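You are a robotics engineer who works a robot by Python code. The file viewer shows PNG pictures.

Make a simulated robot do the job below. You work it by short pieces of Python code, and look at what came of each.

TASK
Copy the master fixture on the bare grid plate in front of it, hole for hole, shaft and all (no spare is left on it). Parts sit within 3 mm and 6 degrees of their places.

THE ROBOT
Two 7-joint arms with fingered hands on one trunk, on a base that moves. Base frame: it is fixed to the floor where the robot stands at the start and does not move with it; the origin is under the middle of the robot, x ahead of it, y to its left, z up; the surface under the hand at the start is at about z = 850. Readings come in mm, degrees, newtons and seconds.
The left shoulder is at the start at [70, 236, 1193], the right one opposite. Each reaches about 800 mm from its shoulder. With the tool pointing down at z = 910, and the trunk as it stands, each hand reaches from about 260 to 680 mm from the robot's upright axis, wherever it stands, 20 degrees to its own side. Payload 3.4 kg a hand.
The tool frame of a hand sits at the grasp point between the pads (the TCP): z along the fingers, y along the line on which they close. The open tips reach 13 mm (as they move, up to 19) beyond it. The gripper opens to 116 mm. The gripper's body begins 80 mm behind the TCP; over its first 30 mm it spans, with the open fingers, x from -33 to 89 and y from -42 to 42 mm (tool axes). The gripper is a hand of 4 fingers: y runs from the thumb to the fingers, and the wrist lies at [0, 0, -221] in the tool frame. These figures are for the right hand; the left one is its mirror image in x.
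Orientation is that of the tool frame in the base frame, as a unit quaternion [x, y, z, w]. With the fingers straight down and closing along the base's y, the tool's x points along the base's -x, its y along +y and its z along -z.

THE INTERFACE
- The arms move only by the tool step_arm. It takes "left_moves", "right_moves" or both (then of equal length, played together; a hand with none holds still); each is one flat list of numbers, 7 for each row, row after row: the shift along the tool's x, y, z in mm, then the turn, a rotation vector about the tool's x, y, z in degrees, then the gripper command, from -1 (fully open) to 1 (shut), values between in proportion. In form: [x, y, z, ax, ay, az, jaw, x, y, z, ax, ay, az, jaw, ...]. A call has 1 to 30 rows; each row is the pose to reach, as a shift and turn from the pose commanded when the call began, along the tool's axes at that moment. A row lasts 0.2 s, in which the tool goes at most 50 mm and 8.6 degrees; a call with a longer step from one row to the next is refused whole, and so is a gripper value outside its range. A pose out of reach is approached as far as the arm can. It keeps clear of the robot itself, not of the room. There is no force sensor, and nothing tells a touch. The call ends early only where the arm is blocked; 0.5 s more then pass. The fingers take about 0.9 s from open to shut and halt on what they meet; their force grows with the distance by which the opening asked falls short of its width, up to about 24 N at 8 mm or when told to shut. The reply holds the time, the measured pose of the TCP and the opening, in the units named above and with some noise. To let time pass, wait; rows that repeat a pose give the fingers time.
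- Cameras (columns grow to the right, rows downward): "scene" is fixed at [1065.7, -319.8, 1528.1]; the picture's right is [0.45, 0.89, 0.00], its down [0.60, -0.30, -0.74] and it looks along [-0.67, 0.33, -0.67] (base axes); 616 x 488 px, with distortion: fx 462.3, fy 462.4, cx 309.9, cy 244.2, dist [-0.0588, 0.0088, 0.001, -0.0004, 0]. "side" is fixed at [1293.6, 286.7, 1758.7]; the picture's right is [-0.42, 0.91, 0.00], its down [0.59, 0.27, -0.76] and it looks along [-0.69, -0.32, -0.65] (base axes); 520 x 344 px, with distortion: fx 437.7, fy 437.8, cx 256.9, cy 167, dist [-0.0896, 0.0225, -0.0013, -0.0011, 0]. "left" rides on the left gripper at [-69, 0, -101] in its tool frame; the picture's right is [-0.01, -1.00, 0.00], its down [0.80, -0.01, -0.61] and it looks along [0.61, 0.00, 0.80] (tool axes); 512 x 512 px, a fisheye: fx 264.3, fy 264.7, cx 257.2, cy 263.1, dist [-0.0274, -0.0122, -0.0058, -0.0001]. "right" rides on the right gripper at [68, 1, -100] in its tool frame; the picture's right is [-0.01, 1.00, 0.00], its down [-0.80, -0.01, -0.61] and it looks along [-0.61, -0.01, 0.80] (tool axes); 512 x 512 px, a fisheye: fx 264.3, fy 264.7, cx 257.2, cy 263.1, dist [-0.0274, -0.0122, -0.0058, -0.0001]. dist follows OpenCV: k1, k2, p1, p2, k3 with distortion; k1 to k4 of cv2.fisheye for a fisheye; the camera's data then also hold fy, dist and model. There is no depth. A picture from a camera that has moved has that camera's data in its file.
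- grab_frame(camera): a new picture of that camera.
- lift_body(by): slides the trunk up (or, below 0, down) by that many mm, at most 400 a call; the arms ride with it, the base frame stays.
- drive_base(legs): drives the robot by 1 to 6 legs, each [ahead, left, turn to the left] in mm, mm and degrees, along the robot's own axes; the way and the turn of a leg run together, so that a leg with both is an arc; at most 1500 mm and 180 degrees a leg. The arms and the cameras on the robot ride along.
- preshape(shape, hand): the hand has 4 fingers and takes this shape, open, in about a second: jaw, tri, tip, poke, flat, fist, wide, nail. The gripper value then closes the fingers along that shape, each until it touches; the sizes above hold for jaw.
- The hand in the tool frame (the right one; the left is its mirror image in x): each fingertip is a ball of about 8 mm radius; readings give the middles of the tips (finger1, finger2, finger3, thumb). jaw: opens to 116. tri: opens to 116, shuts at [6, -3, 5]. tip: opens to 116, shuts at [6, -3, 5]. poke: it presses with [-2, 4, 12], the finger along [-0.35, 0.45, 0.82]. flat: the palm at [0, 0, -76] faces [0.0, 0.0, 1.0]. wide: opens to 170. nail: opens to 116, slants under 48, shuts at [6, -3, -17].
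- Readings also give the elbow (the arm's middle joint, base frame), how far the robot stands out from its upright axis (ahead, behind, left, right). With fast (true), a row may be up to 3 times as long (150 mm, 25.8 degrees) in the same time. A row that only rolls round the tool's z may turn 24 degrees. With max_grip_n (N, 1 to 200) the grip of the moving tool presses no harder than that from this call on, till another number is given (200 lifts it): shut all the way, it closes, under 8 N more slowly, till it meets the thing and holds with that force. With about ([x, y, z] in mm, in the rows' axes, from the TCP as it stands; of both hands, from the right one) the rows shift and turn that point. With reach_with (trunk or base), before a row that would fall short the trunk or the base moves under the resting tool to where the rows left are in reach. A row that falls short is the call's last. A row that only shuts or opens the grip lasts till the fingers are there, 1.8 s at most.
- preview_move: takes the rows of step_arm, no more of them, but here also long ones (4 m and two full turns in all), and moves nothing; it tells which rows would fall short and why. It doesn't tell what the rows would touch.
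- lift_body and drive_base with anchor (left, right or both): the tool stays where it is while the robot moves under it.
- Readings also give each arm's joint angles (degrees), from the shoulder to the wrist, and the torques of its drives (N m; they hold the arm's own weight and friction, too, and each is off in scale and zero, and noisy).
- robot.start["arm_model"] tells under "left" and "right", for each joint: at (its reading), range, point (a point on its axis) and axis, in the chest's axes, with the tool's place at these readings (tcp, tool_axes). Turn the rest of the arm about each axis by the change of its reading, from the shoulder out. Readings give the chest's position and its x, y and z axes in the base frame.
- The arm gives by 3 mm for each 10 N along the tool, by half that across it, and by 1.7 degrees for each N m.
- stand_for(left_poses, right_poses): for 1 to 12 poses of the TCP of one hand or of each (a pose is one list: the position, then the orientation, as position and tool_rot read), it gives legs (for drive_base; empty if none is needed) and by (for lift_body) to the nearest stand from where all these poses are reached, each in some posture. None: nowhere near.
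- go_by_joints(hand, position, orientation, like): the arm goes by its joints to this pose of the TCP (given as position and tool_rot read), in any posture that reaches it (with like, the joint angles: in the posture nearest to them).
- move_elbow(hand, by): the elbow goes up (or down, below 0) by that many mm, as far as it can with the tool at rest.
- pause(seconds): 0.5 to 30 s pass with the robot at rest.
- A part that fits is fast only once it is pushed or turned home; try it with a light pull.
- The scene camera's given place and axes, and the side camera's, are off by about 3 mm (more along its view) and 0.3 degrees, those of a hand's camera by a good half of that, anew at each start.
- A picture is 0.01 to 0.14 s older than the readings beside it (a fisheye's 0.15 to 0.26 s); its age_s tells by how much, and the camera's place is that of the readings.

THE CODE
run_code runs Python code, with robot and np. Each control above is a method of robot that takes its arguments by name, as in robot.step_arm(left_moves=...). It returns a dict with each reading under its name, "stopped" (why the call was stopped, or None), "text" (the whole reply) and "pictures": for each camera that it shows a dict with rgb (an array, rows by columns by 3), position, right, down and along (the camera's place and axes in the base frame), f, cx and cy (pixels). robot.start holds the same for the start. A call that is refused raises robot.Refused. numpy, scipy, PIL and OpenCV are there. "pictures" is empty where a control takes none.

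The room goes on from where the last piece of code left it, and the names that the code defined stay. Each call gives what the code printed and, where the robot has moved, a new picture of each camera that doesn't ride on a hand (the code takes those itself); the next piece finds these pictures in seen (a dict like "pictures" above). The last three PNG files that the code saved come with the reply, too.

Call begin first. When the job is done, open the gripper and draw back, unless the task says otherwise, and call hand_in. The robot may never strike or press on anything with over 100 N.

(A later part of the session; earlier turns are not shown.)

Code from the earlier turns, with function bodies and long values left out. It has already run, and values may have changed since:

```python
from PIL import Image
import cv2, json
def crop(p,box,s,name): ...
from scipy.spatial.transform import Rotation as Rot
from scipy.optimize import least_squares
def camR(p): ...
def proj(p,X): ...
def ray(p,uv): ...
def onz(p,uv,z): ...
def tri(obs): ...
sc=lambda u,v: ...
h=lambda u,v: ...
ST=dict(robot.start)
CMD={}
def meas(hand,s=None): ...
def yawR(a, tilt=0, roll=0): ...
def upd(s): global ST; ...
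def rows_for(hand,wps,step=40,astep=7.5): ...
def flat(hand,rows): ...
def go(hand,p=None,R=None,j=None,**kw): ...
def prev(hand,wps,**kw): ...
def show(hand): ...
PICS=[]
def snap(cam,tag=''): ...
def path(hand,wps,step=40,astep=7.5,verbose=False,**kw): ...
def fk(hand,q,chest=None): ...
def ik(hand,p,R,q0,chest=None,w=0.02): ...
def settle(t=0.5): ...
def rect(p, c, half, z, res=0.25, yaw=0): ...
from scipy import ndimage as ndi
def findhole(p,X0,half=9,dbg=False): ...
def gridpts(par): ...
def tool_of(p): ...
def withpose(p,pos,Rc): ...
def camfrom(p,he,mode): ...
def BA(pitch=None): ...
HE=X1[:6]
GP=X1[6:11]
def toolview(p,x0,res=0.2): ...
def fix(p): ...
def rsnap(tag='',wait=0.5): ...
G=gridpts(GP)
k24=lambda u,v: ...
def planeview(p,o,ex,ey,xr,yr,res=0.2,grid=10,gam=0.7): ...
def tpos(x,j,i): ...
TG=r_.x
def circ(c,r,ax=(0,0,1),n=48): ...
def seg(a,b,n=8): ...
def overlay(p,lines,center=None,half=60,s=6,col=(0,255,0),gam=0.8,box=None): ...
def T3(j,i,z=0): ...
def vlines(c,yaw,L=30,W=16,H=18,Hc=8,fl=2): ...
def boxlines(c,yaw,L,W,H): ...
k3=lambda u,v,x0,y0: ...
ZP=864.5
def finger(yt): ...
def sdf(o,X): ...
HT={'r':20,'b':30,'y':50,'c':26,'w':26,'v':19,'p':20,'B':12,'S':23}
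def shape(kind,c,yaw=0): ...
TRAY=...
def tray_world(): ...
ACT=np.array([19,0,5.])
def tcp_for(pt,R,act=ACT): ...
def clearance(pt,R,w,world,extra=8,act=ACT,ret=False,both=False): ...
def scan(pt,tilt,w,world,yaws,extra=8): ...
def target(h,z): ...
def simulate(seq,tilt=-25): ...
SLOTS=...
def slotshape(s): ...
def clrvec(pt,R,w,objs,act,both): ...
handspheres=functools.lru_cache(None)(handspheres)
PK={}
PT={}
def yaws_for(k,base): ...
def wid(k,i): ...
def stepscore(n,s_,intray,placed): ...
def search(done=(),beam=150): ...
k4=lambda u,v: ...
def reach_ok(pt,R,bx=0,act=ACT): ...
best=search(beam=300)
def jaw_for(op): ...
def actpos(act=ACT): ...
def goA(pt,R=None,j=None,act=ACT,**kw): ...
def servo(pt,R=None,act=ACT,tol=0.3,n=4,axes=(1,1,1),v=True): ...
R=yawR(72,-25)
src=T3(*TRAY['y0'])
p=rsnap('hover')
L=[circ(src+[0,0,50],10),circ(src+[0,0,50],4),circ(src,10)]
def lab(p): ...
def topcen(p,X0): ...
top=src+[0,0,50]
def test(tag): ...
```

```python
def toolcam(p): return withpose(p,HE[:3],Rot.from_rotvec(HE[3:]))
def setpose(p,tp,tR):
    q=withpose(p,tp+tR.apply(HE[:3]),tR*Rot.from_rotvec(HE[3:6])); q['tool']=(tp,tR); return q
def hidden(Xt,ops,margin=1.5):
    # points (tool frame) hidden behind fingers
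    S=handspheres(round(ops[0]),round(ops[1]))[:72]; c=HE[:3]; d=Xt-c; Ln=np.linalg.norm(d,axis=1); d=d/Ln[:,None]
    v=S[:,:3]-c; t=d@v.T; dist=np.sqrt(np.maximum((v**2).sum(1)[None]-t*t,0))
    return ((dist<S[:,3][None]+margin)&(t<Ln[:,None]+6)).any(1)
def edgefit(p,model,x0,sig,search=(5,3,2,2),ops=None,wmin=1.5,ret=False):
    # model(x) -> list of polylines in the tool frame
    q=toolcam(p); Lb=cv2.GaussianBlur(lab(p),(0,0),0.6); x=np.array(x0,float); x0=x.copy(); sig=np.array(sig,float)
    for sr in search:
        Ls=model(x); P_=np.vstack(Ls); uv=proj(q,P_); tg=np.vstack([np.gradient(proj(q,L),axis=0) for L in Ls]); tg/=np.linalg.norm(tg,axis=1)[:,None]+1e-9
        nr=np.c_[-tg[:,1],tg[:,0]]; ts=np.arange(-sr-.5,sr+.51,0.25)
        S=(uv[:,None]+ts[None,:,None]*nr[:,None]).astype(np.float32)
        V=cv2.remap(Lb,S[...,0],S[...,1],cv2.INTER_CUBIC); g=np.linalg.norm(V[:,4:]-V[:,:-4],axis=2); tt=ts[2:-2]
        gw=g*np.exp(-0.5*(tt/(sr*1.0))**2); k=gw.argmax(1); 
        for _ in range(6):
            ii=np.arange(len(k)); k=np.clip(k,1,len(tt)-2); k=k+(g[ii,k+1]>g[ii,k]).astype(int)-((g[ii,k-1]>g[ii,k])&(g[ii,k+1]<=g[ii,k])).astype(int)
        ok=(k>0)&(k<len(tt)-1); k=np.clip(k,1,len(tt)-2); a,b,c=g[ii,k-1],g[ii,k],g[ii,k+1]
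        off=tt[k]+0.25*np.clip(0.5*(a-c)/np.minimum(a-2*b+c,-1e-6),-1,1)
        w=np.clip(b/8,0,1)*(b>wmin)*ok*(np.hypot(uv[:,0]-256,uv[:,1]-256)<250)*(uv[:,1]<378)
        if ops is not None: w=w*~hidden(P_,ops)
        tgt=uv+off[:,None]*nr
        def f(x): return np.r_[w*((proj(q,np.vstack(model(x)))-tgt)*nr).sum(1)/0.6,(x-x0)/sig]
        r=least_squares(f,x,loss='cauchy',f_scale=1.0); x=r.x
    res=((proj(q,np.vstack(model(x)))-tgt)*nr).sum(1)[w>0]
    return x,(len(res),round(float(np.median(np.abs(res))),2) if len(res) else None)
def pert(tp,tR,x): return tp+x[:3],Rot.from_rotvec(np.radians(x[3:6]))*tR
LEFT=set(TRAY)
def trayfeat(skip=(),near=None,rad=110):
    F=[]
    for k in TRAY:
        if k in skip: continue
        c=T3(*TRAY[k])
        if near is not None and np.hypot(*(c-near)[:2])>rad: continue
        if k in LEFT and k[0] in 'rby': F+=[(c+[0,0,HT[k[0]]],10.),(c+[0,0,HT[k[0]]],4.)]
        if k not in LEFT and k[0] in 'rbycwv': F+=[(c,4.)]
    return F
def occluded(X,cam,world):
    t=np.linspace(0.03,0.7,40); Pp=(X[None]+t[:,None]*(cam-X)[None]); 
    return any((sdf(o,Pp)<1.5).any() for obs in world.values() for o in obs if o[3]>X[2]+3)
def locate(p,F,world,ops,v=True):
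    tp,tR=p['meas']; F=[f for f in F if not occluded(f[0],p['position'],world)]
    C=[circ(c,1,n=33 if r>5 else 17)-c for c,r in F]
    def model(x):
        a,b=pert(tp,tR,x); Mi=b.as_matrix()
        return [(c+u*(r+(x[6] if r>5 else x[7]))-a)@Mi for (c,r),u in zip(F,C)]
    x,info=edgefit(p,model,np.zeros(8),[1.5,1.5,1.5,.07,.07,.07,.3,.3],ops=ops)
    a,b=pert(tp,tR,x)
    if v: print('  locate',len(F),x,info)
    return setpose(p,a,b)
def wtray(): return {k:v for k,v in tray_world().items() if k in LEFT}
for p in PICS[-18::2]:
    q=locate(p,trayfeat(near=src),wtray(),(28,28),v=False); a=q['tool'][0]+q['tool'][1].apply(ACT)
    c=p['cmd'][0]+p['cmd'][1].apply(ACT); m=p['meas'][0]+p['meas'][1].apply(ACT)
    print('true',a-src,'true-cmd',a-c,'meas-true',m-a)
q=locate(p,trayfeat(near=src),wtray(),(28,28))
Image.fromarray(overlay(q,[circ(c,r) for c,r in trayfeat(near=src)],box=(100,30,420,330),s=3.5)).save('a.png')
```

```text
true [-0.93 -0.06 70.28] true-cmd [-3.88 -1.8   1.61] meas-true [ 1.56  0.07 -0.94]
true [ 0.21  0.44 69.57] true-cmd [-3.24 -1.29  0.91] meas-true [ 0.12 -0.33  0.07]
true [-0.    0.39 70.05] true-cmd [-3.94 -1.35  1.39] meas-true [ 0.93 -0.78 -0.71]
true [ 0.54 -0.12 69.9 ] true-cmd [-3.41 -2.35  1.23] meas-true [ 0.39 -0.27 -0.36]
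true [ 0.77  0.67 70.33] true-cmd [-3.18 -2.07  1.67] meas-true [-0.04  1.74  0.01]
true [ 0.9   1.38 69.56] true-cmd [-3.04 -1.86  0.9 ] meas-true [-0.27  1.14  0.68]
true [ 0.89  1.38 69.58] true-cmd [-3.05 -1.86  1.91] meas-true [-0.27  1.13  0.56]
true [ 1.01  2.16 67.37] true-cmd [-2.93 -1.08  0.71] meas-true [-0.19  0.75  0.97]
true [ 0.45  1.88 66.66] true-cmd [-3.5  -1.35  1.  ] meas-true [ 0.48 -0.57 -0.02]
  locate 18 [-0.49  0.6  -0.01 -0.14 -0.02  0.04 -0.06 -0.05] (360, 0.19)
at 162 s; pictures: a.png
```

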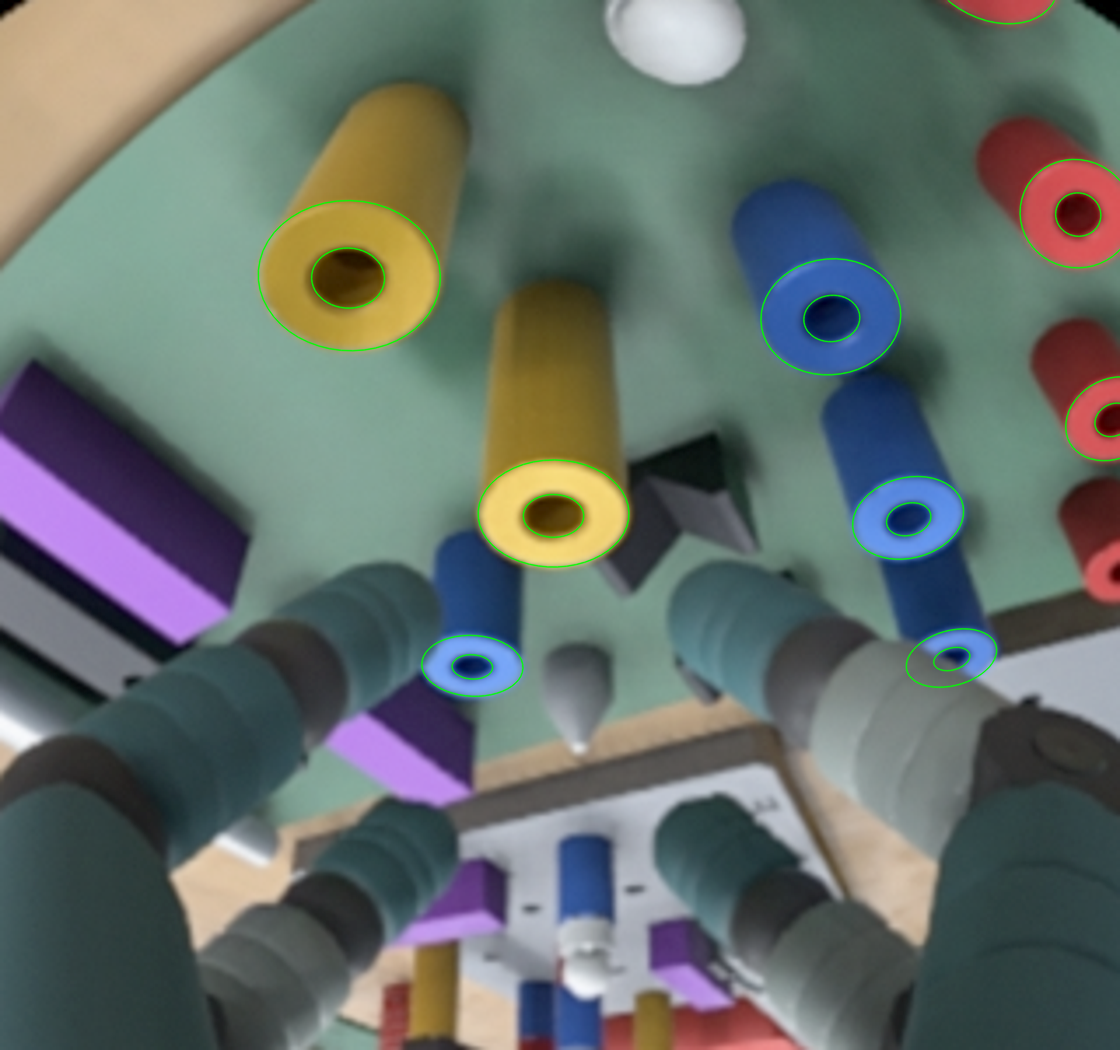

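```python
def Aof(q,act=ACT): return q['tool'][0]+q['tool'][1].apply(act)
def shift(d,step=10,j=None,**kw): return path('right',[(CMD['right'][0]+np.array(d,float),None,j)],step=step,**kw)
def ops_now():
    f=np.array(ST['right_fingertips']); return (f[0,1]-f[3,1]-16,f[1,1]-f[2,1]-16)
def tlook(near,skip=(),v=True):
    p=rsnap('tray'); return locate(p,trayfeat(skip,near),wtray(),ops_now(),v)
q=tlook(src); shift(src+[0,0,54]-Aof(q)); q=tlook(src); print(Aof(q)-src)
shift(src+[0,0,38]-Aof(q),6); q=tlook(src); print(Aof(q)-src); show('right')
Image.fromarray(overlay(q,[circ(src+[0,0,50],10),circ(src,10),(circ(src+[0,0,38],10),(255,0,0))],src+[0,0,30],70,7)).save('a.png')
```

```text
locate 18 [-0.66  0.65 -0.04 -0.12 -0.01  0.04 -0.05 -0.05] (359, 0.18)
  locate 18 [-0.92 -1.13  0.12 -0.22 -0.02  0.04 -0.05 -0.04] (349, 0.19)
[-0.98 -0.17 54.31]
  locate 18 [ 0.01 -0.79  0.04 -0.19 -0.01  0.06 -0.08 -0.05] (313, 0.22)
[ 0.85 -0.63 38.62]
right pos [ 572.7 -210.2  915.4] err [-3.84 -1.25  1.91] rot err [-0.06 -0.16 -0.03] open 28.1 q [94.3, 48.3, -109.1, 79.8, -64.8, 57.0, 40.1]
at 165 s; pictures: scene, side, a.png
```

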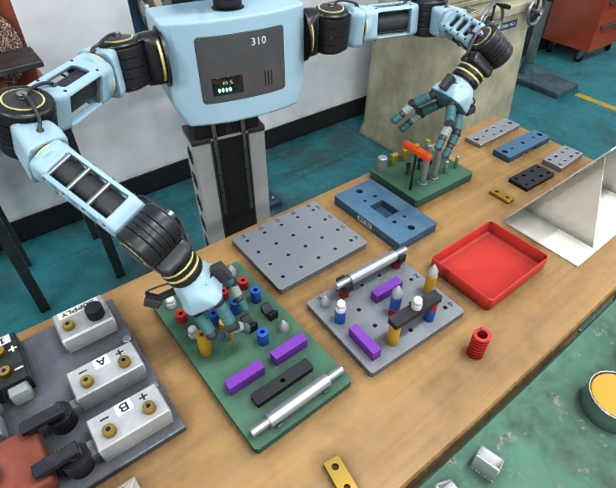

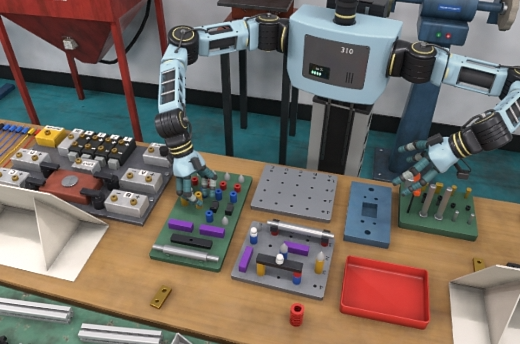

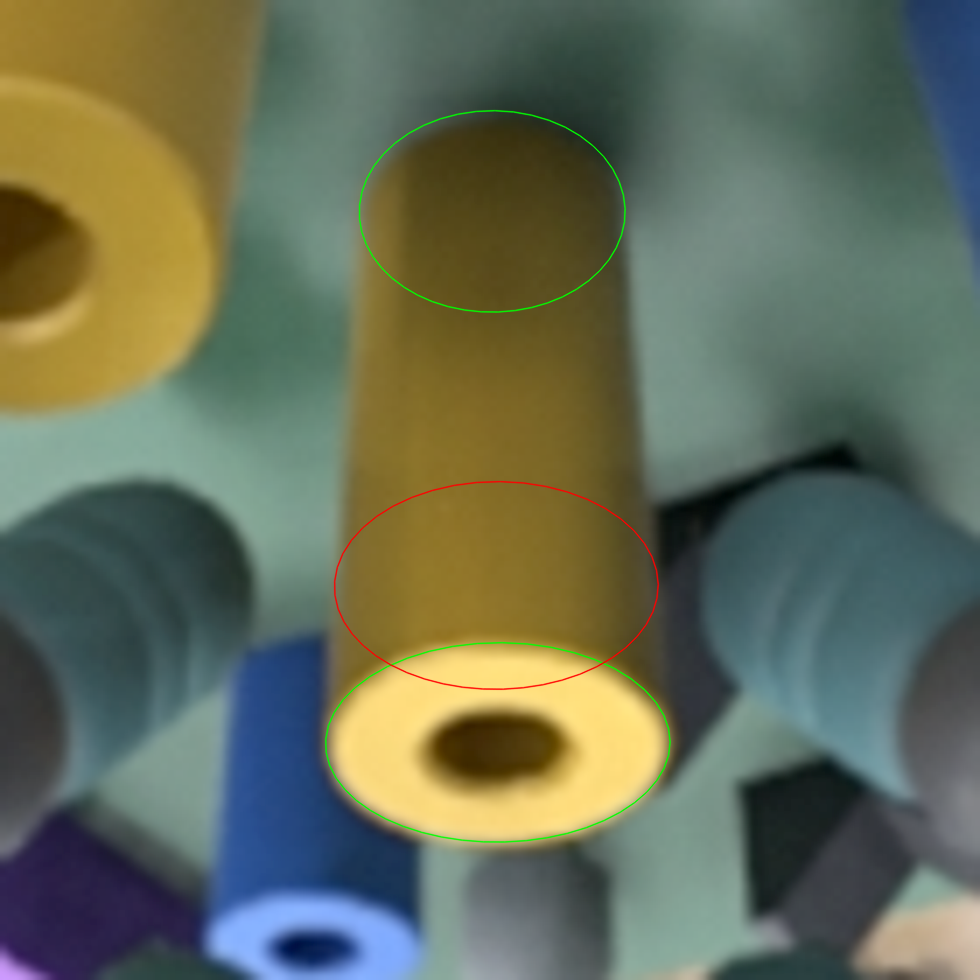

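```python
shift(0.8*(src+[0,0,38]-Aof(q))); q=tlook(src); print(Aof(q)-src)
path('right',[(None,None,jaw_for(21))]); print(ST['right_fingertips'],ST['right_opening'])
path('right',[(None,None,jaw_for(10))]*2); print(ST['right_fingertips'],ST['right_opening'])
qg=tlook(src,skip=['y0']); print(Aof(qg)-src)
shift([0,0,6],3); q1=tlook(src,skip=['y0']); print(Aof(q1)-src,ST['right_fingertips'],ST['right_opening'])
ims=[overlay(qq,[circ(src+[0,0,50+dz],10),circ(src+[0,0,dz],10)],src+[0,0,30+dz],70,5) for qq,dz in((qg,0),(q1,Aof(q1)[2]-Aof(qg)[2]))]
Image.fromarray(np.hstack(ims)).save('a.png')
```

```text
locate 18 [-0.3  -2.    0.16 -0.18 -0.02  0.07 -0.08 -0.09] (309, 0.22)
[ 0.75 -0.63 38.05]
[[19.1, 16.2, 3.6], [-19.4, 12.5, 3.5], [-19.3, -11.8, 2.8], [18.8, -16.8, 3.6]] 17.8
[[18.8, 15.3, 3.7], [-19.1, 6.5, 1.1], [-19.1, -5.9, 1.7], [19.2, -14.7, 4.0]] 15.9
  locate 16 [-0.05 -1.3  -0.13 -0.22 -0.01  0.04 -0.06 -0.05] (256, 0.19)
[ 0.69  0.16 37.67]
  locate 16 [-0.45 -1.02  0.23 -0.23 -0.02  0.05 -0.07 -0.07] (281, 0.21)
[ 0.19  0.13 43.13] [[18.8, 15.3, 3.7], [-19.1, 6.0, 0.5], [-18.5, -7.4, 1.0], [19.2, -14.7, 4.0]] 16.0
at 170 s; pictures: scene, side, a.png
```

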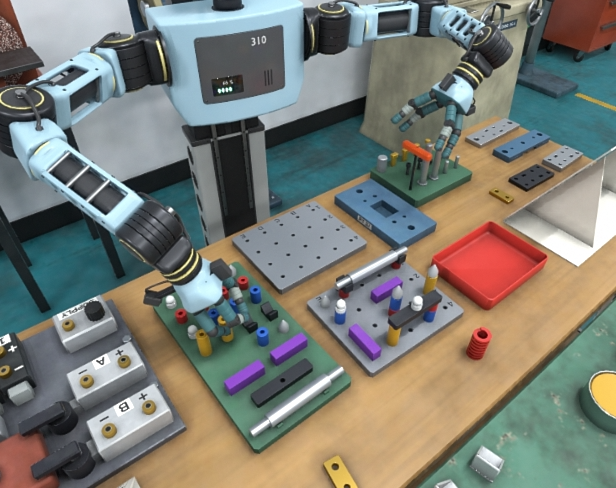

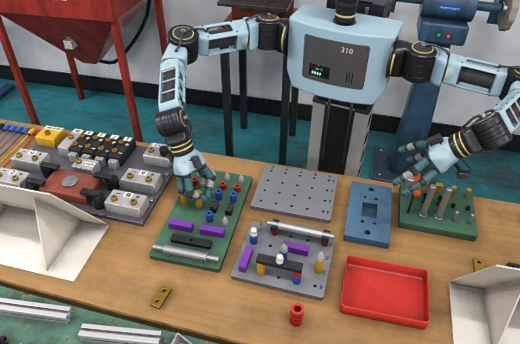

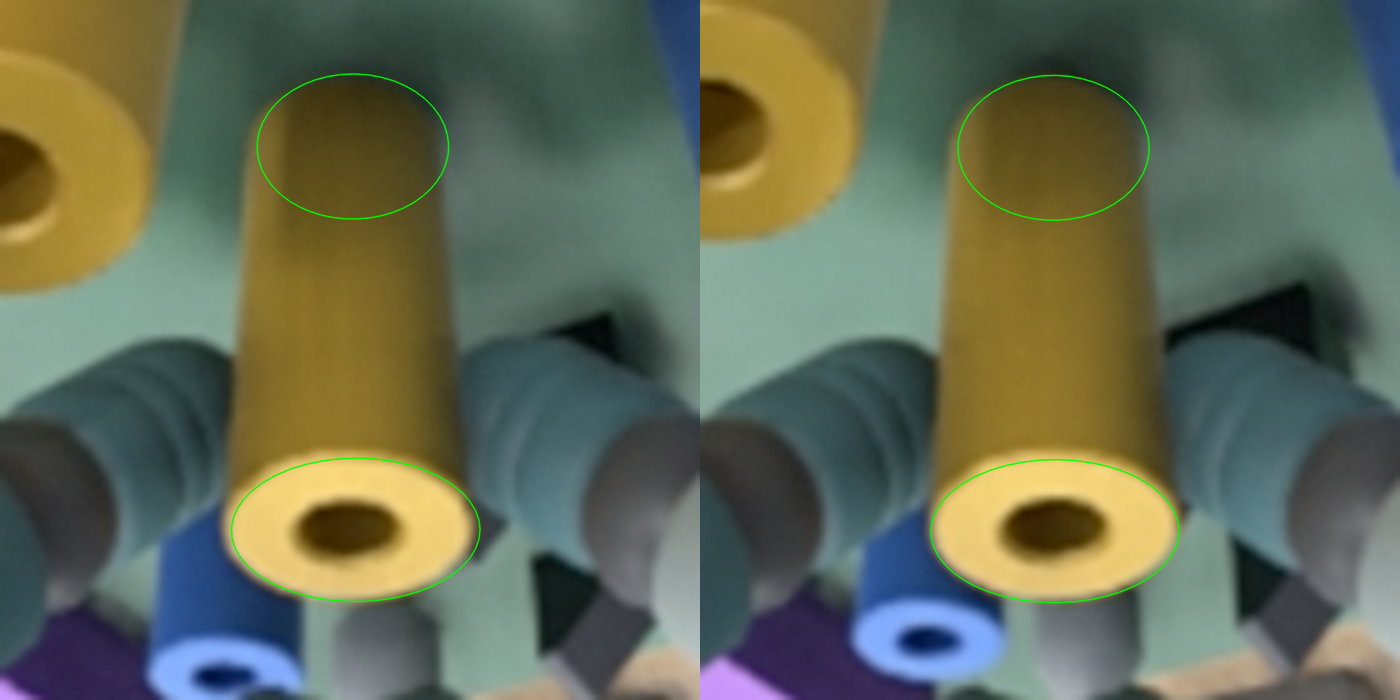

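```python
def inhand_from(q,base,yaw=0):
    tp,tR=q['tool']; return tR.inv().apply(base-tp), tR.inv()*Rot.from_euler('z',yaw,degrees=True)
def revolve_lines(kind,pos,Rp,cam,bias=0):
    # outline of a turned part (pose in tool frame)
    M=Rp.as_matrix(); cl=(cam-pos)@M; a0=np.arctan2(cl[1],cl[0]); rho=np.hypot(cl[0],cl[1]); out=[]
    def arc(z,r,a1,a2,n): t=a0+np.radians(np.linspace(a1,a2,n)); return np.c_[r*np.cos(t),r*np.sin(t),np.full(n,z)]
    def side(z1,r1,z2,r2,n,sg):
        sl=(r1-r2)/(z2-z1); c=np.clip((r1-sl*(cl[2]-z1))/rho,-1,1); t=a0+sg*np.arccos(c); z=np.linspace(z1,z2,n); r=r1+(r2-r1)*(z-z1)/(z2-z1)+bias
        return np.c_[r*np.cos(t),r*np.sin(t),z]
    if kind in 'rby':
        H=HT[kind]; out=[arc(H,10+bias,0,360,40),arc(H,4-bias,0,360,18),arc(0,10+bias,-70,70,22)]+[side(1,10,H-1,10,H//2,sg) for sg in(1,-1)]
    if kind=='c':
        out=[arc(0,9+bias,-75,75,22)]+[side(1,9,CH-1,9,6,sg) for sg in(1,-1)]+[side(CH+1,9-7.5/(26-CH),25,1.5+7.5/(26-CH),12,sg) for sg in(1,-1)]+[arc(26,1.5+bias,0,360,10)]
    if kind=='w':
        c=np.array([0,0,18.]); out=[arc(0,9+bias,-75,75,22),arc(10,9+bias,-70,70,20)]+[side(1,9,9,9,5,sg) for sg in(1,-1)]
        d=cl-c; d/=np.linalg.norm(d); e1=np.cross(d,[0,0,1]); e1/=np.linalg.norm(e1); e2=np.cross(e1,d); t=np.radians(np.linspace(5,175,26))
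        out.append(c+(8+bias)*(np.cos(t)[:,None]*e1+np.sin(t)[:,None]*e2))
    return [pos+L@M.T for L in out]
CH=13
def fit_held(p,kind,IH,gh,sig=(1,1,.4,4,4,.3),v=True,lines=None):
    pos,Rp=IH
    def pose(x):
        g=pos+Rp.apply([0,0,gh])+Rp.apply(x[:3]); R2=Rp*Rot.from_rotvec(np.radians([x[3],x[4],x[6] if len(x)>6 else 0])); return g-R2.apply([0,0,gh]),R2
    fn=lines or revolve_lines
    x,info=edgefit(p,lambda x:fn(kind,*pose(x),HE[:3],x[5]),np.zeros(len(sig)),sig,ops=ops_now())
    if v: print('  held',x,info)
    return pose(x)
def heldview(p,kind,IH,gh,half=60,s=5,extra=[],lines=None):
    fn=lines or revolve_lines
    return overlay(toolcam(p),fn(kind,*IH,HE[:3])+extra,IH[0]+IH[1].apply([0,0,min(gh,HT[kind]/2)-5]),half,s)
IH0=inhand_from(qg,src); 
shift([0,0,10],5); shift([0,0,60],20); LEFT.discard('y0')
p=rsnap('held'); IH=fit_held(p,'y',IH0,38); print(ST['right_fingertips'])
q=locate(p,trayfeat(near=src),wtray(),ops_now())
Image.fromarray(np.hstack([heldview(p,'y',IH,38),overlay(q,[circ(src,4)],src,30,10)])).save('a.png')
goA([430,0,1000],yawR(100,-25)); 
go('left',[415,130,990],yawR(100,45)); settle(); LV=snap('left'); show('left'); show('right')
crop(LV,(180,160,330,310),7,'b.png')
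```

```text
held [ 0.81  0.12 -0.65  0.35 -1.25 -0.03] (107, 0.24)
[[18.8, 15.3, 3.7], [-19.1, 6.0, 0.5], [-18.5, -7.4, 1.0], [19.2, -14.7, 4.0]]
  locate 17 [-1.13 -0.47 -0.1  -0.03 -0.03  0.01 -0.03 -0.03] (339, 0.19)
left pos [414.  129.8 988.1] err [-1.  -0.2 -1.9] rot err [-0.06 -0.25  0.02] open 115.9 q [76.7, 75.7, -84.2, 124.7, -68.2, 48.9, 47.1]
right pos [ 425.3   13.8 1012.1] err [-2.08 -1.08 -0.46] rot err [ 0.04 -0.3  -0.01] open 15.1 q [105.5, 31.5, -102.9, 104.6, -65.0, 60.6, 56.5]
at 177 s; pictures: scene, side, a.png, b.png
```

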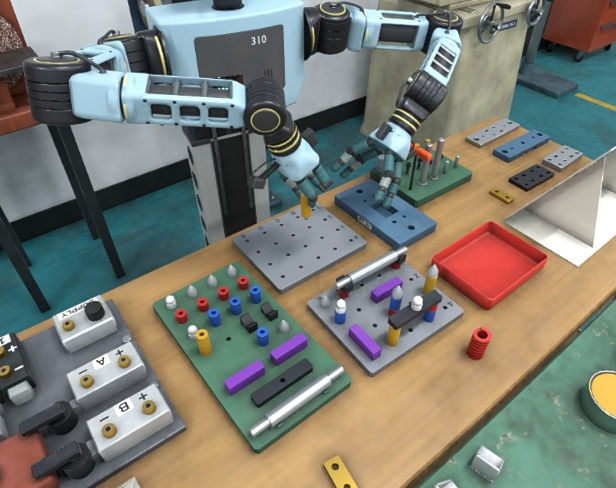

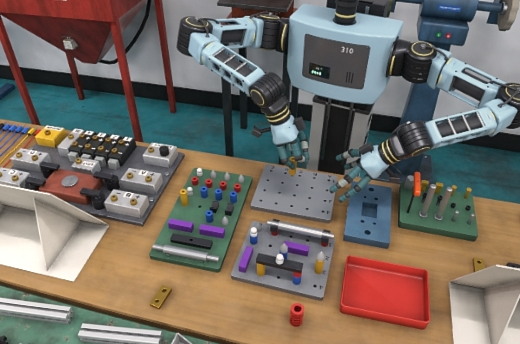

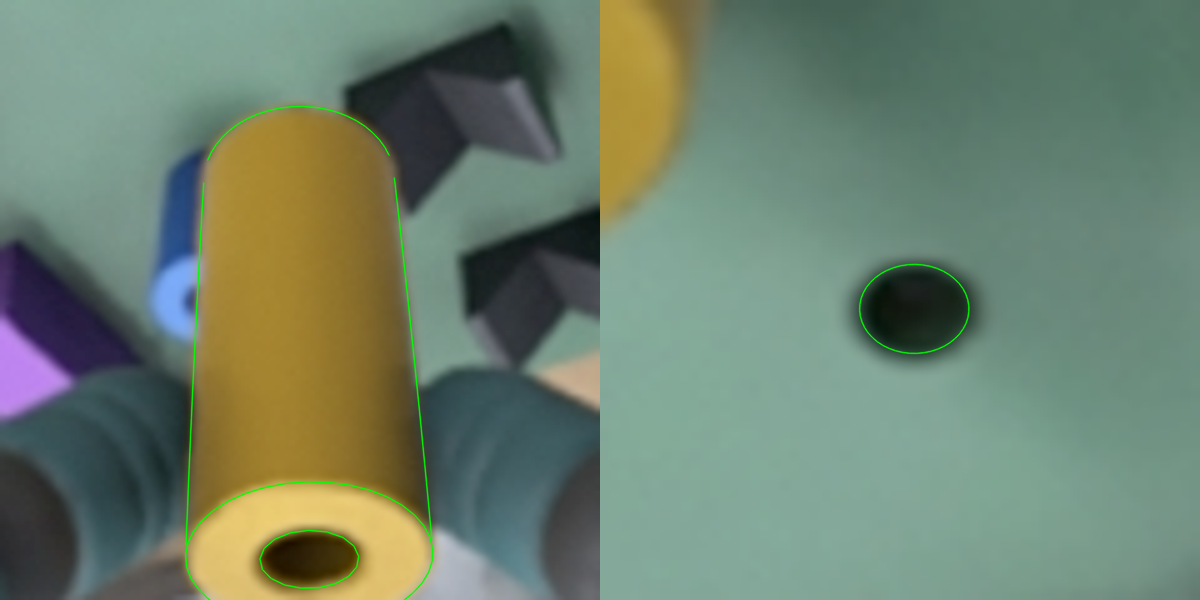

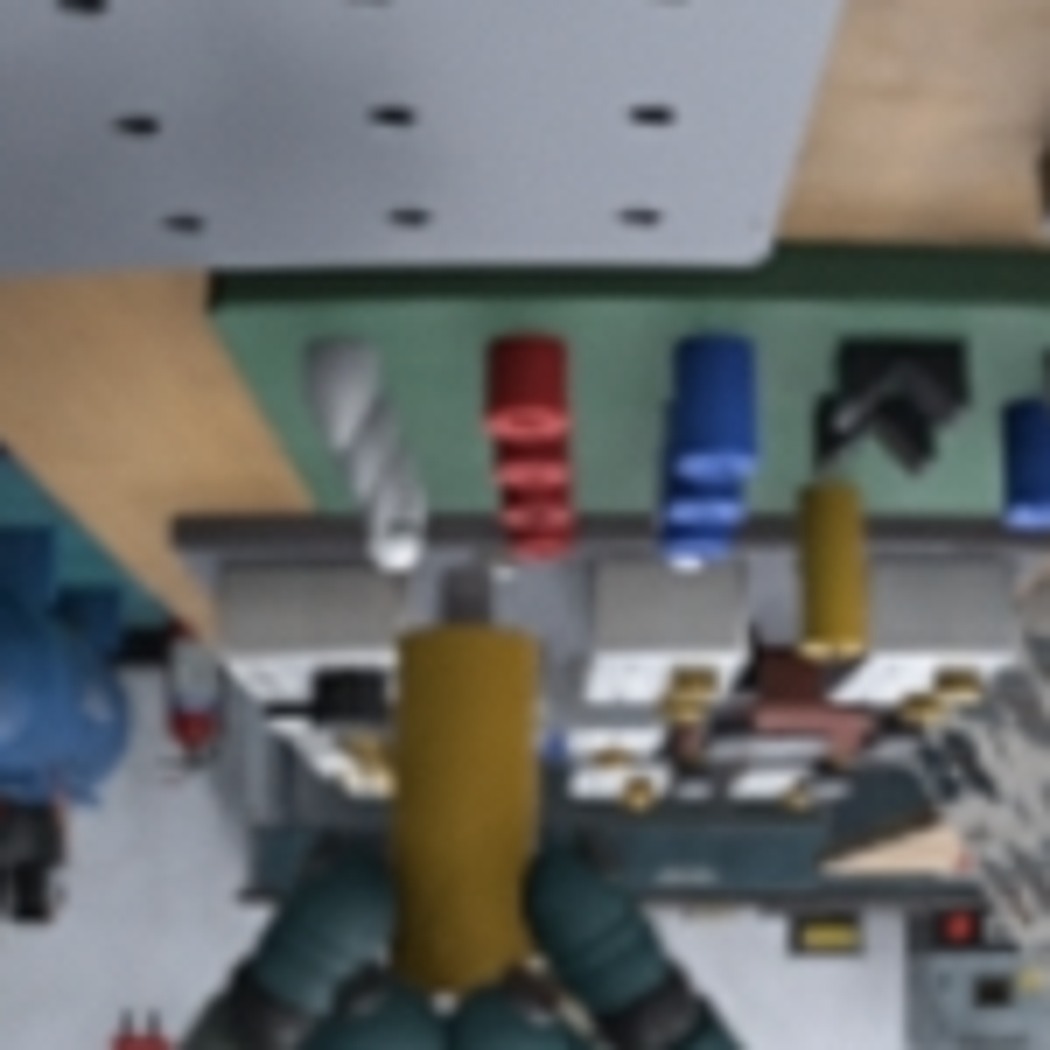

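```python
go('left',[415,150,990],yawR(100,45))
goA([430,0,1060],yawR(190,-25)); p=rsnap('held'); LV=snap('left'); IH2=fit_held(p,'y',IH,38,sig=(1,1,1,4,4,.3))
tp,tR=meas('right'); b=tp+tR.apply(IH[0]); ax=(tR*IH[1]).apply([0,0,1]); print(b,np.degrees(ax))
e1=np.array([np.cos(np.radians(10)),np.sin(np.radians(10)),0])
Image.fromarray(planeview(LV,b,e1,[0,0,-1],(-30,30),(-60,20),0.08,grid=5)).save('a.png')
```

```text
held [ 0.17 -0.36 -0.46  0.81 -0.71  0.08] (100, 0.27)
[ 425.92    0.29 1022.07] [ 0.86 -0.55 57.29]
at 181 s; pictures: scene, side, a.png
```

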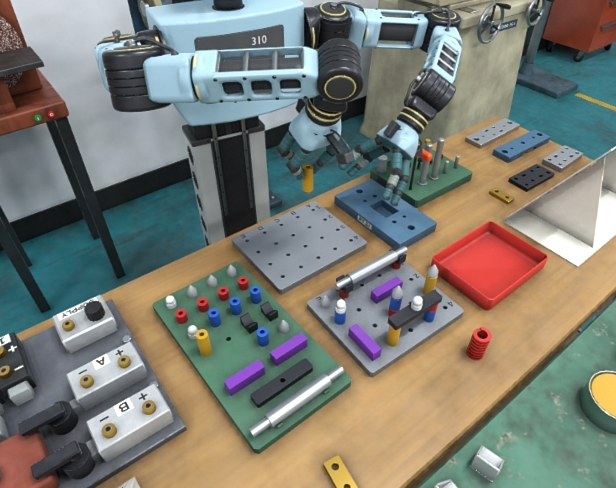

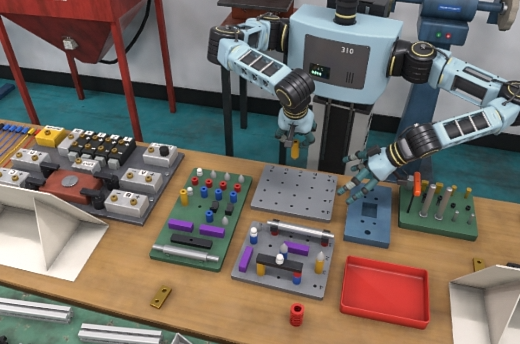

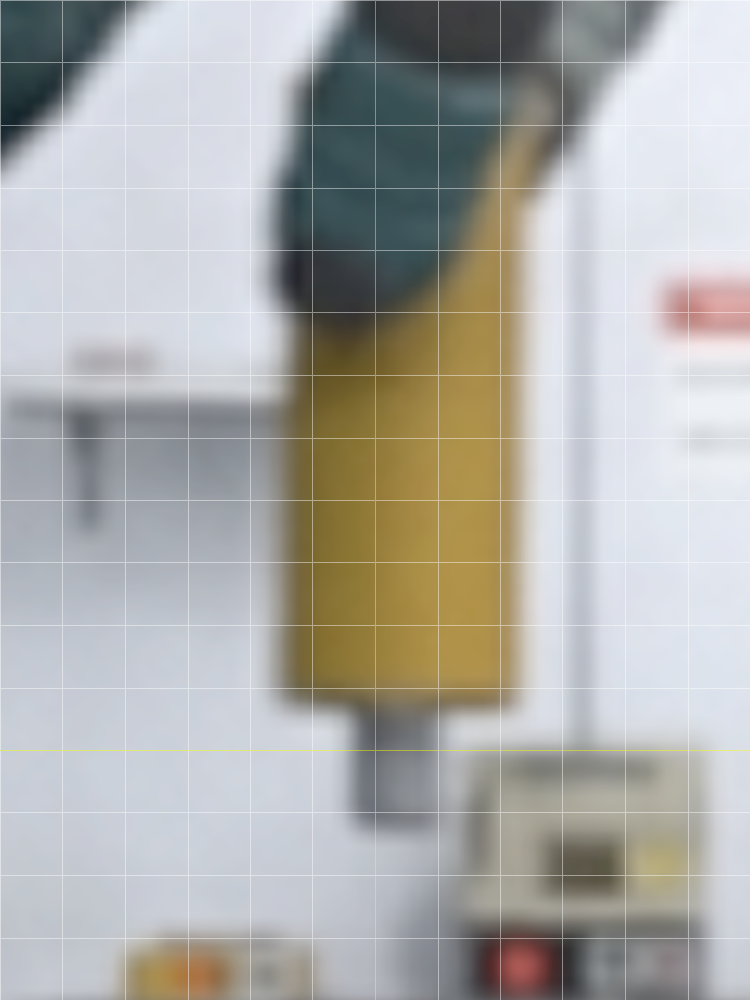

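```python
go('left',[400,300,1090],yawR(95,45))
cen=np.mean([G[k] for k in G],0); G=gridpts(np.r_[GP[:4],45]); d=cen-np.mean([G[k] for k in G],0); GP=np.r_[GP[:2]+d[:2],ZP,GP[3],45]; G=gridpts(GP)
cen=tpos(TG,2,1.5); TG[3]=44; TG[:2]+=cen-tpos(TG,2,1.5); print(GP,TG)
PLACED={}   # slot -> base position
def wplate(): return {s_:slotshape(s_) for s_ in PLACED}
def platefeat(near=None,rad=135,tops=True):
    F=[]; used={}
    for s_ in PLACED:
        k,hh,z,_=SLOTS[s_]
        for h_ in {'BC2':['B2','C2'],'E34':['E3','E4'],'AD1':[]}.get(hh,[hh] if k not in 'B' and s_!='C4w' else []): used[h_]=1
    for k,c in G.items():
        if k not in used and (near is None or np.hypot(*(c-near)[:2])<rad): F.append((c,4.))
    return F
def plook(near,held=None,v=True,wait=0.5):
    p=rsnap('plate',wait); W=wplate()
    if held:
        tp,tR=p['meas']; b=tp+tR.apply(held[1][0])
        if b[2]<ZP+90: W['held']=shape(held[0],b,np.degrees((tR*held[1][1]).as_rotvec()[2]))
    return locate(p,platefeat(near),W,ops_now(),v)
def partpose(q,IH): return q['tool'][0]+q['tool'][1].apply(IH[0]),q['tool'][1]*IH[1]
def pintip(q,IH): b,Rp=partpose(q,IH); return b+Rp.apply([0,0,-10])
def upright(R,IH):
    ax=(R*IH[1]).apply([0,0,1]); v=np.cross(ax,[0,0,1]); return Rot.from_rotvec(v)*R
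dst=target('A3',0); IH=IH2
R=upright(yawR(280,-25),IH)
wps=[(tcp_for(dst+[0,0,70],R,IH[0]),R,None),(tcp_for(dst+[0,0,20],R,IH[0]),R,None,15)]
t=prev('right',wps+[(tcp_for(dst,R,IH[0]),R,None)]); print(t)
if 'every row' in t:
    path('right',wps); show('right')
    q=plook(dst,('y',IH)); IH=fit_held(q,'y',IH,38,sig=(1,1,.3,4,4,.3)); print('tip',pintip(q,IH)-dst,np.degrees(partpose(q,IH)[1].apply([0,0,1])))
    b,Rp=partpose(q,IH)
    Image.fromarray(overlay(q,[circ(c,r) for c,r in platefeat(dst)]+revolve_lines('y',b,Rp,q['position']),box=(100,30,420,330),s=3.5)).save('a.png')
```

```text
[305.85  75.47 864.5   10.49  45.  ] [ 420.3  -165.42   11.7    44.  ]
every row is in reach
right fingertips at the last pose, as now bent (base frame): [[406.0, 94.0, 905.0], [404.0, 60.0, 923.0], [390.0, 57.0, 923.0], [377.0, 89.0, 905.0]]
right pos [394.4  78.1 935.9] err [-2.82  1.8   0.58] rot err [-0.18 -0.3  -0.06] open 15.1 q [99.0, -16.9, -107.7, 72.4, -82.0, 95.7, -103.1]
  locate 10 [-1.04  0.15  0.9   0.05  0.01 -0.    0.   -0.1 ] (115, 0.15)
  held [-0.13  0.14 -0.03 -1.37 -0.09 -0.24] (108, 0.22)
tip [-3.86  2.52 11.4 ] [ 0.43 -1.03 57.28]
at 187 s; pictures: scene, side, a.png
```

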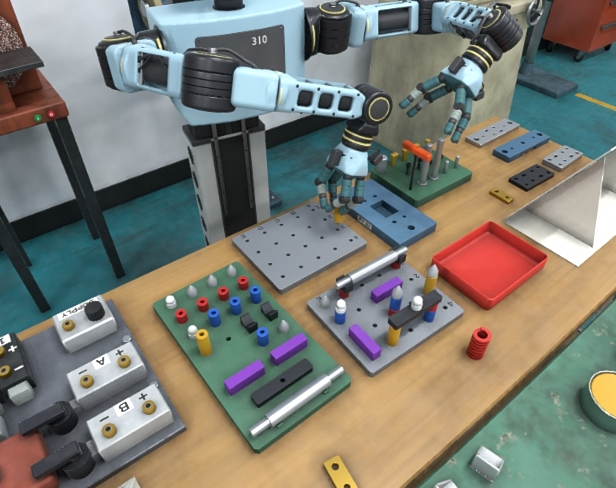

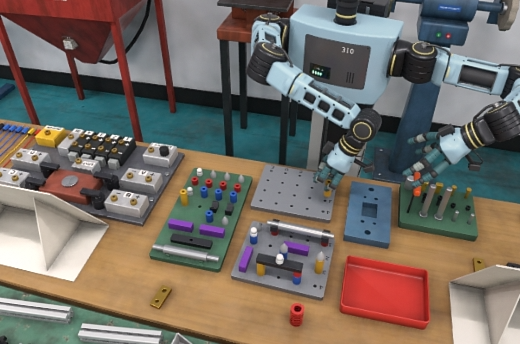

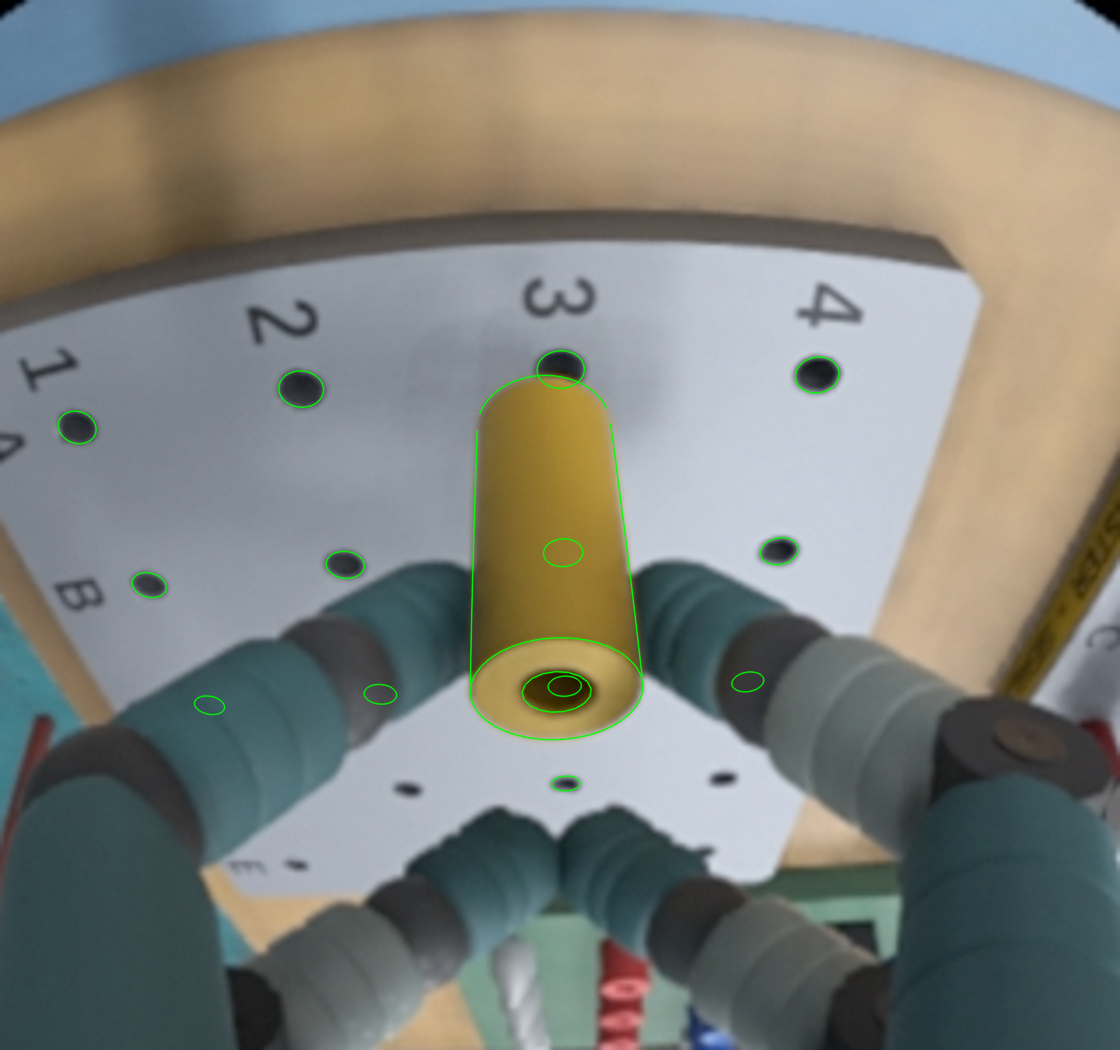

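```python
HP=[p for p in PICS if p['tag'] in('held','plate')]
def labX(mode):
    def f(p):
        x=p['rgb'].astype(np.float32)/255
        if mode=='lab': return cv2.cvtColor(x,cv2.COLOR_RGB2Lab)
        if mode=='rgb': return x*70
        if mode=='lin': return x**2.2*80
        if mode=='luma': 
            y=cv2.cvtColor(x,cv2.COLOR_RGB2YCrCb); return y*np.array([110,40,40],np.float32)
    return f
for mode in['lab','rgb','lin','luma']:
    lab=labX(mode); print(mode)
    for p in HP:
        ih=fit_held(p,'y',IH0,38,sig=(2,2,2,5,5,.3),v=False); ih=fit_held(p,'y',ih,38,sig=(2,2,2,5,5,.3),v=False)
        d=IH0[1].inv().apply(ih[0]-IH0[0]); Rr=yawR(72,-25)
        Rz=Rot.from_euler('z',-72,degrees=True)
        print('   base',Rz.apply(d),'tilt',Rz.apply(np.degrees((IH0[1].inv()*ih[1]).apply([0,0,1])))[:2])
```

```text
lab
   base [ 0.99 -1.48 -0.8 ] tilt [-0.63  1.09]
   base [ 1.22 -2.02 -1.04] tilt [-1.82  1.52]
   base [ 0.55 -2.18 -1.23] tilt [-0.36  2.03]
rgb
   base [ 0.32 -1.46 -0.17] tilt [-0.79  1.06]
   base [ 1.25 -2.02 -0.95] tilt [-1.98  1.57]
   base [-0.09 -2.22 -0.46] tilt [-0.71  2.05]
lin
   base [-0.36 -1.47  0.44] tilt [-0.9   0.99]
   base [ 0.47 -2.03 -0.59] tilt [-1.56  1.73]
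   base [ 0.8  -2.21 -1.43] tilt [0.13 1.94]
luma
   base [ 0.1  -1.46 -0.05] tilt [-0.73  1.04]
   base [ 0.85 -2.08 -0.47] tilt [-2.27  1.85]
   base [-0.32 -2.22 -0.35] tilt [-0.63  2.05]
at 187 s; pictures: none, as the robot has not moved
```

```python
def labf(p):
    x=p['rgb'].astype(np.float32)/255; return cv2.cvtColor(x,cv2.COLOR_RGB2YCrCb)*np.array([100,55,55],np.float32)
lab=labf
class Held:
    def __init__(s,kind,IH0,gh,lines=None,sig=(1.5,1.5,.45,4,4,.25)): s.kind=kind; s.IH0=IH0; s.IH=IH0; s.gh=gh; s.lines=lines; s.sig=sig
    def fit(s,p,v=False,sig=None):
        # start from the last fit, but pull the height toward the height at the pick
        sig=sig or s.sig
        ih=fit_held(p,s.kind,s.IH,s.gh,sig=(2,2,2)+tuple(sig[3:]),v=False,lines=s.lines)
        g=ih[0]+ih[1].apply([0,0,s.gh]); g0=s.IH0[0]+s.IH0[1].apply([0,0,s.gh]); up=ih[1].apply([0,0,1]); ry=(g-HE[:3])/np.linalg.norm(g-HE[:3])
        s.dz=(g-g0)@up; s.free=ih
        ih=(ih[0]-ry*s.dz/(ry@up),ih[1])
        s.IH=fit_held(p,s.kind,ih,s.gh,sig=sig,v=v,lines=s.lines); return s.IH
    def g(s,q=None):
        # grasp point in the part's upright axes, relative to the pick
        g=s.IH[0]+s.IH[1].apply([0,0,s.gh]); g0=s.IH0[0]+s.IH0[1].apply([0,0,s.gh]); return s.IH0[1].inv().apply(g-g0)
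def state(H,dst,tag=''):
    q=plook(dst,(H.kind,H.IH),v=False); H.fit(q); H.q=q
    b,Rp=partpose(q,H.IH); H.tip=pintip(q,H.IH)-dst; H.ax=np.degrees(Rp.apply([0,0,1]))[:2]; H.Rp=Rp
    print(tag,'tip',H.tip,'tilt',H.ax,'free dz %.2f'%H.dz,'hand z %.2f'%(Aof(q)[2]-dst[2]),'cmd',CMD['right'][0]+CMD['right'][1].apply(ACT)-dst); return q
def correct(H,dst,z,gain=1.0,rot=True,step=6,dyaw=0):
    p0,R0_=CMD['right']; tipt=H.IH[0]+H.IH[1].apply([0,0,-10]); tip0=p0+R0_.apply(tipt); R1=R0_
    if rot: R1=Rot.from_rotvec(np.cross(H.Rp.apply([0,0,1]),[0,0,1]))*R0_
    if dyaw: R1=Rot.from_euler('z',dyaw,degrees=True)*R1
    d=np.r_[-gain*H.tip[:2],z-H.tip[2]]
    path('right',[(tip0+d-R1.apply(tipt),R1,None)],step=step)
def pic(H,dst,half=55,s=7,name='a.png',extra=[]):
    b,Rp=partpose(H.q,H.IH); fn=H.lines or revolve_lines
    im=overlay(H.q,[(circ(dst,4),(255,0,0)),(circ(b+Rp.apply([0,0,-10]),3.5),(0,255,255))]+fn(H.kind,b,Rp,H.q['position'])+extra,b+Rp.apply([0,0,min(H.gh,HT[H.kind]/2)-5]),half,s)
    if name: Image.fromarray(im).save(name)
    return im
H=Held('y',IH0,38); H.IH=IH
state(H,dst); correct(H,dst,6); state(H,dst); correct(H,dst,3,rot=False); state(H,dst); pic(H,dst,65);
```

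```text
tip [-3.99  3.45 12.62] tilt [ 0.38 -0.66] free dz -0.47 hand z 60.36 cmd [ 0.44 -0.23 58.78]
 tip [ 0.14 -0.92  5.92] tilt [ 0.43 -0.11] free dz -0.51 hand z 53.83 cmd [ 4.12 -3.13 52.18]
 tip [-0.02 -0.06  3.45] tilt [ 0.36 -0.01] free dz -0.38 hand z 51.23 cmd [ 3.98 -2.21 49.27]
at 190 s; pictures: scene, side, a.png
```

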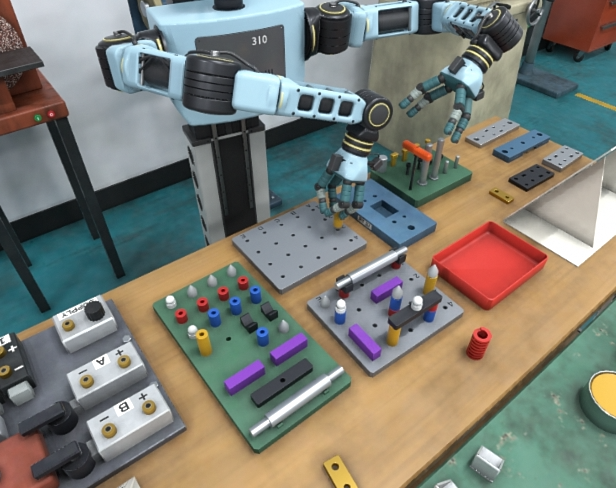

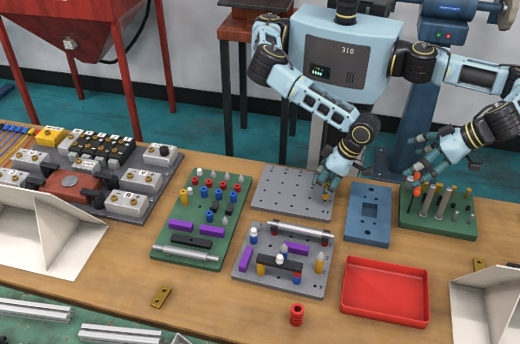

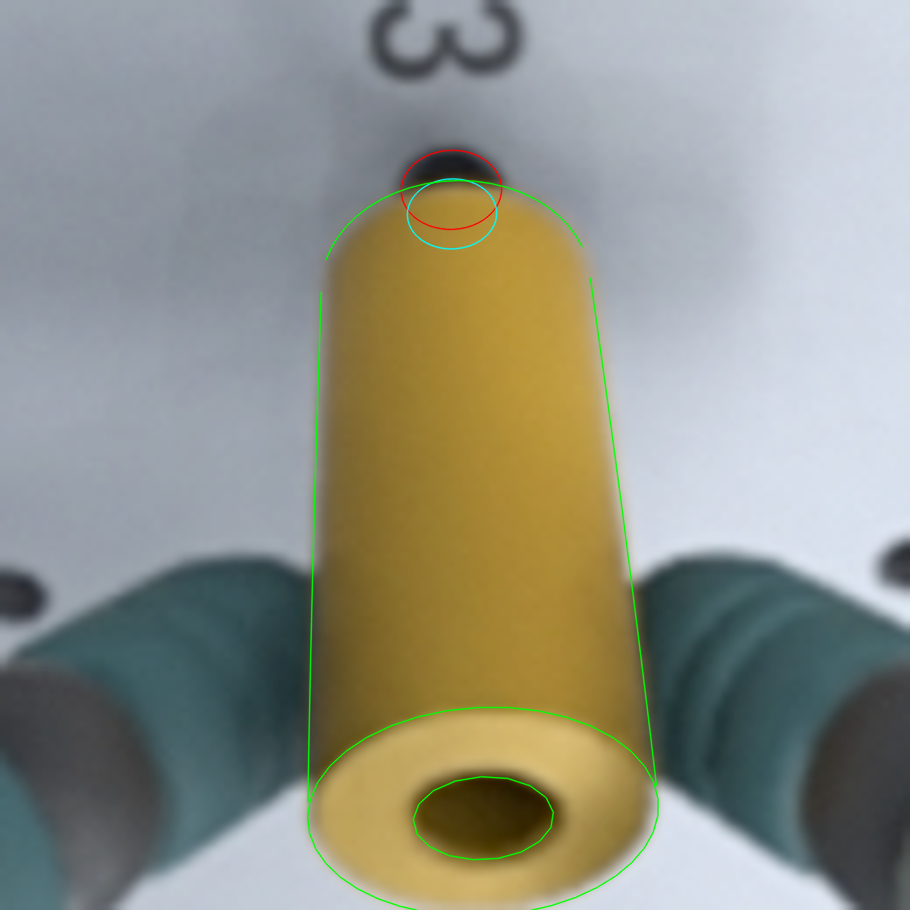

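```python
correct(H,dst,1.2,gain=.7,rot=False); state(H,dst)
if np.abs(H.tip[:2]).max()>0.5: correct(H,dst,1.0,gain=.7,rot=False); state(H,dst)
shift([0,0,-2],1); state(H,dst); shift([0,0,-2],1); state(H,dst); pic(H,dst,65); show('right'); print(ST['right_joint torques'])
```

```text
tip [ 0.16 -1.    0.41] tilt [ 0.44 -0.09] free dz -0.82 hand z 48.36 cmd [ 4.   -2.17 47.01]
 tip [-0.03 -0.46  0.53] tilt [ 0.46 -0.1 ] free dz -0.55 hand z 48.60 cmd [ 3.89 -1.47 47.61]
 tip [-0.23  0.07 -1.24] tilt [0.46 0.02] free dz -0.78 hand z 46.82 cmd [ 3.89 -1.47 45.61]
 tip [-0.47 -0.24 -3.39] tilt [ 0.07 -0.26] free dz -0.83 hand z 44.70 cmd [ 3.89 -1.47 43.61]
right pos [397.8  73.3 919.6] err [-2.79 -1.9  -0.74] rot err [-0.11 -0.06 -0.05] open 15.1 q [97.4, -17.5, -109.6, 71.3, -83.1, 94.7, -103.4]
[16.3, 0.52, 6.07, -0.73, 0.07, 0.36, -0.07]
at 194 s; pictures: scene, side, a.png
```

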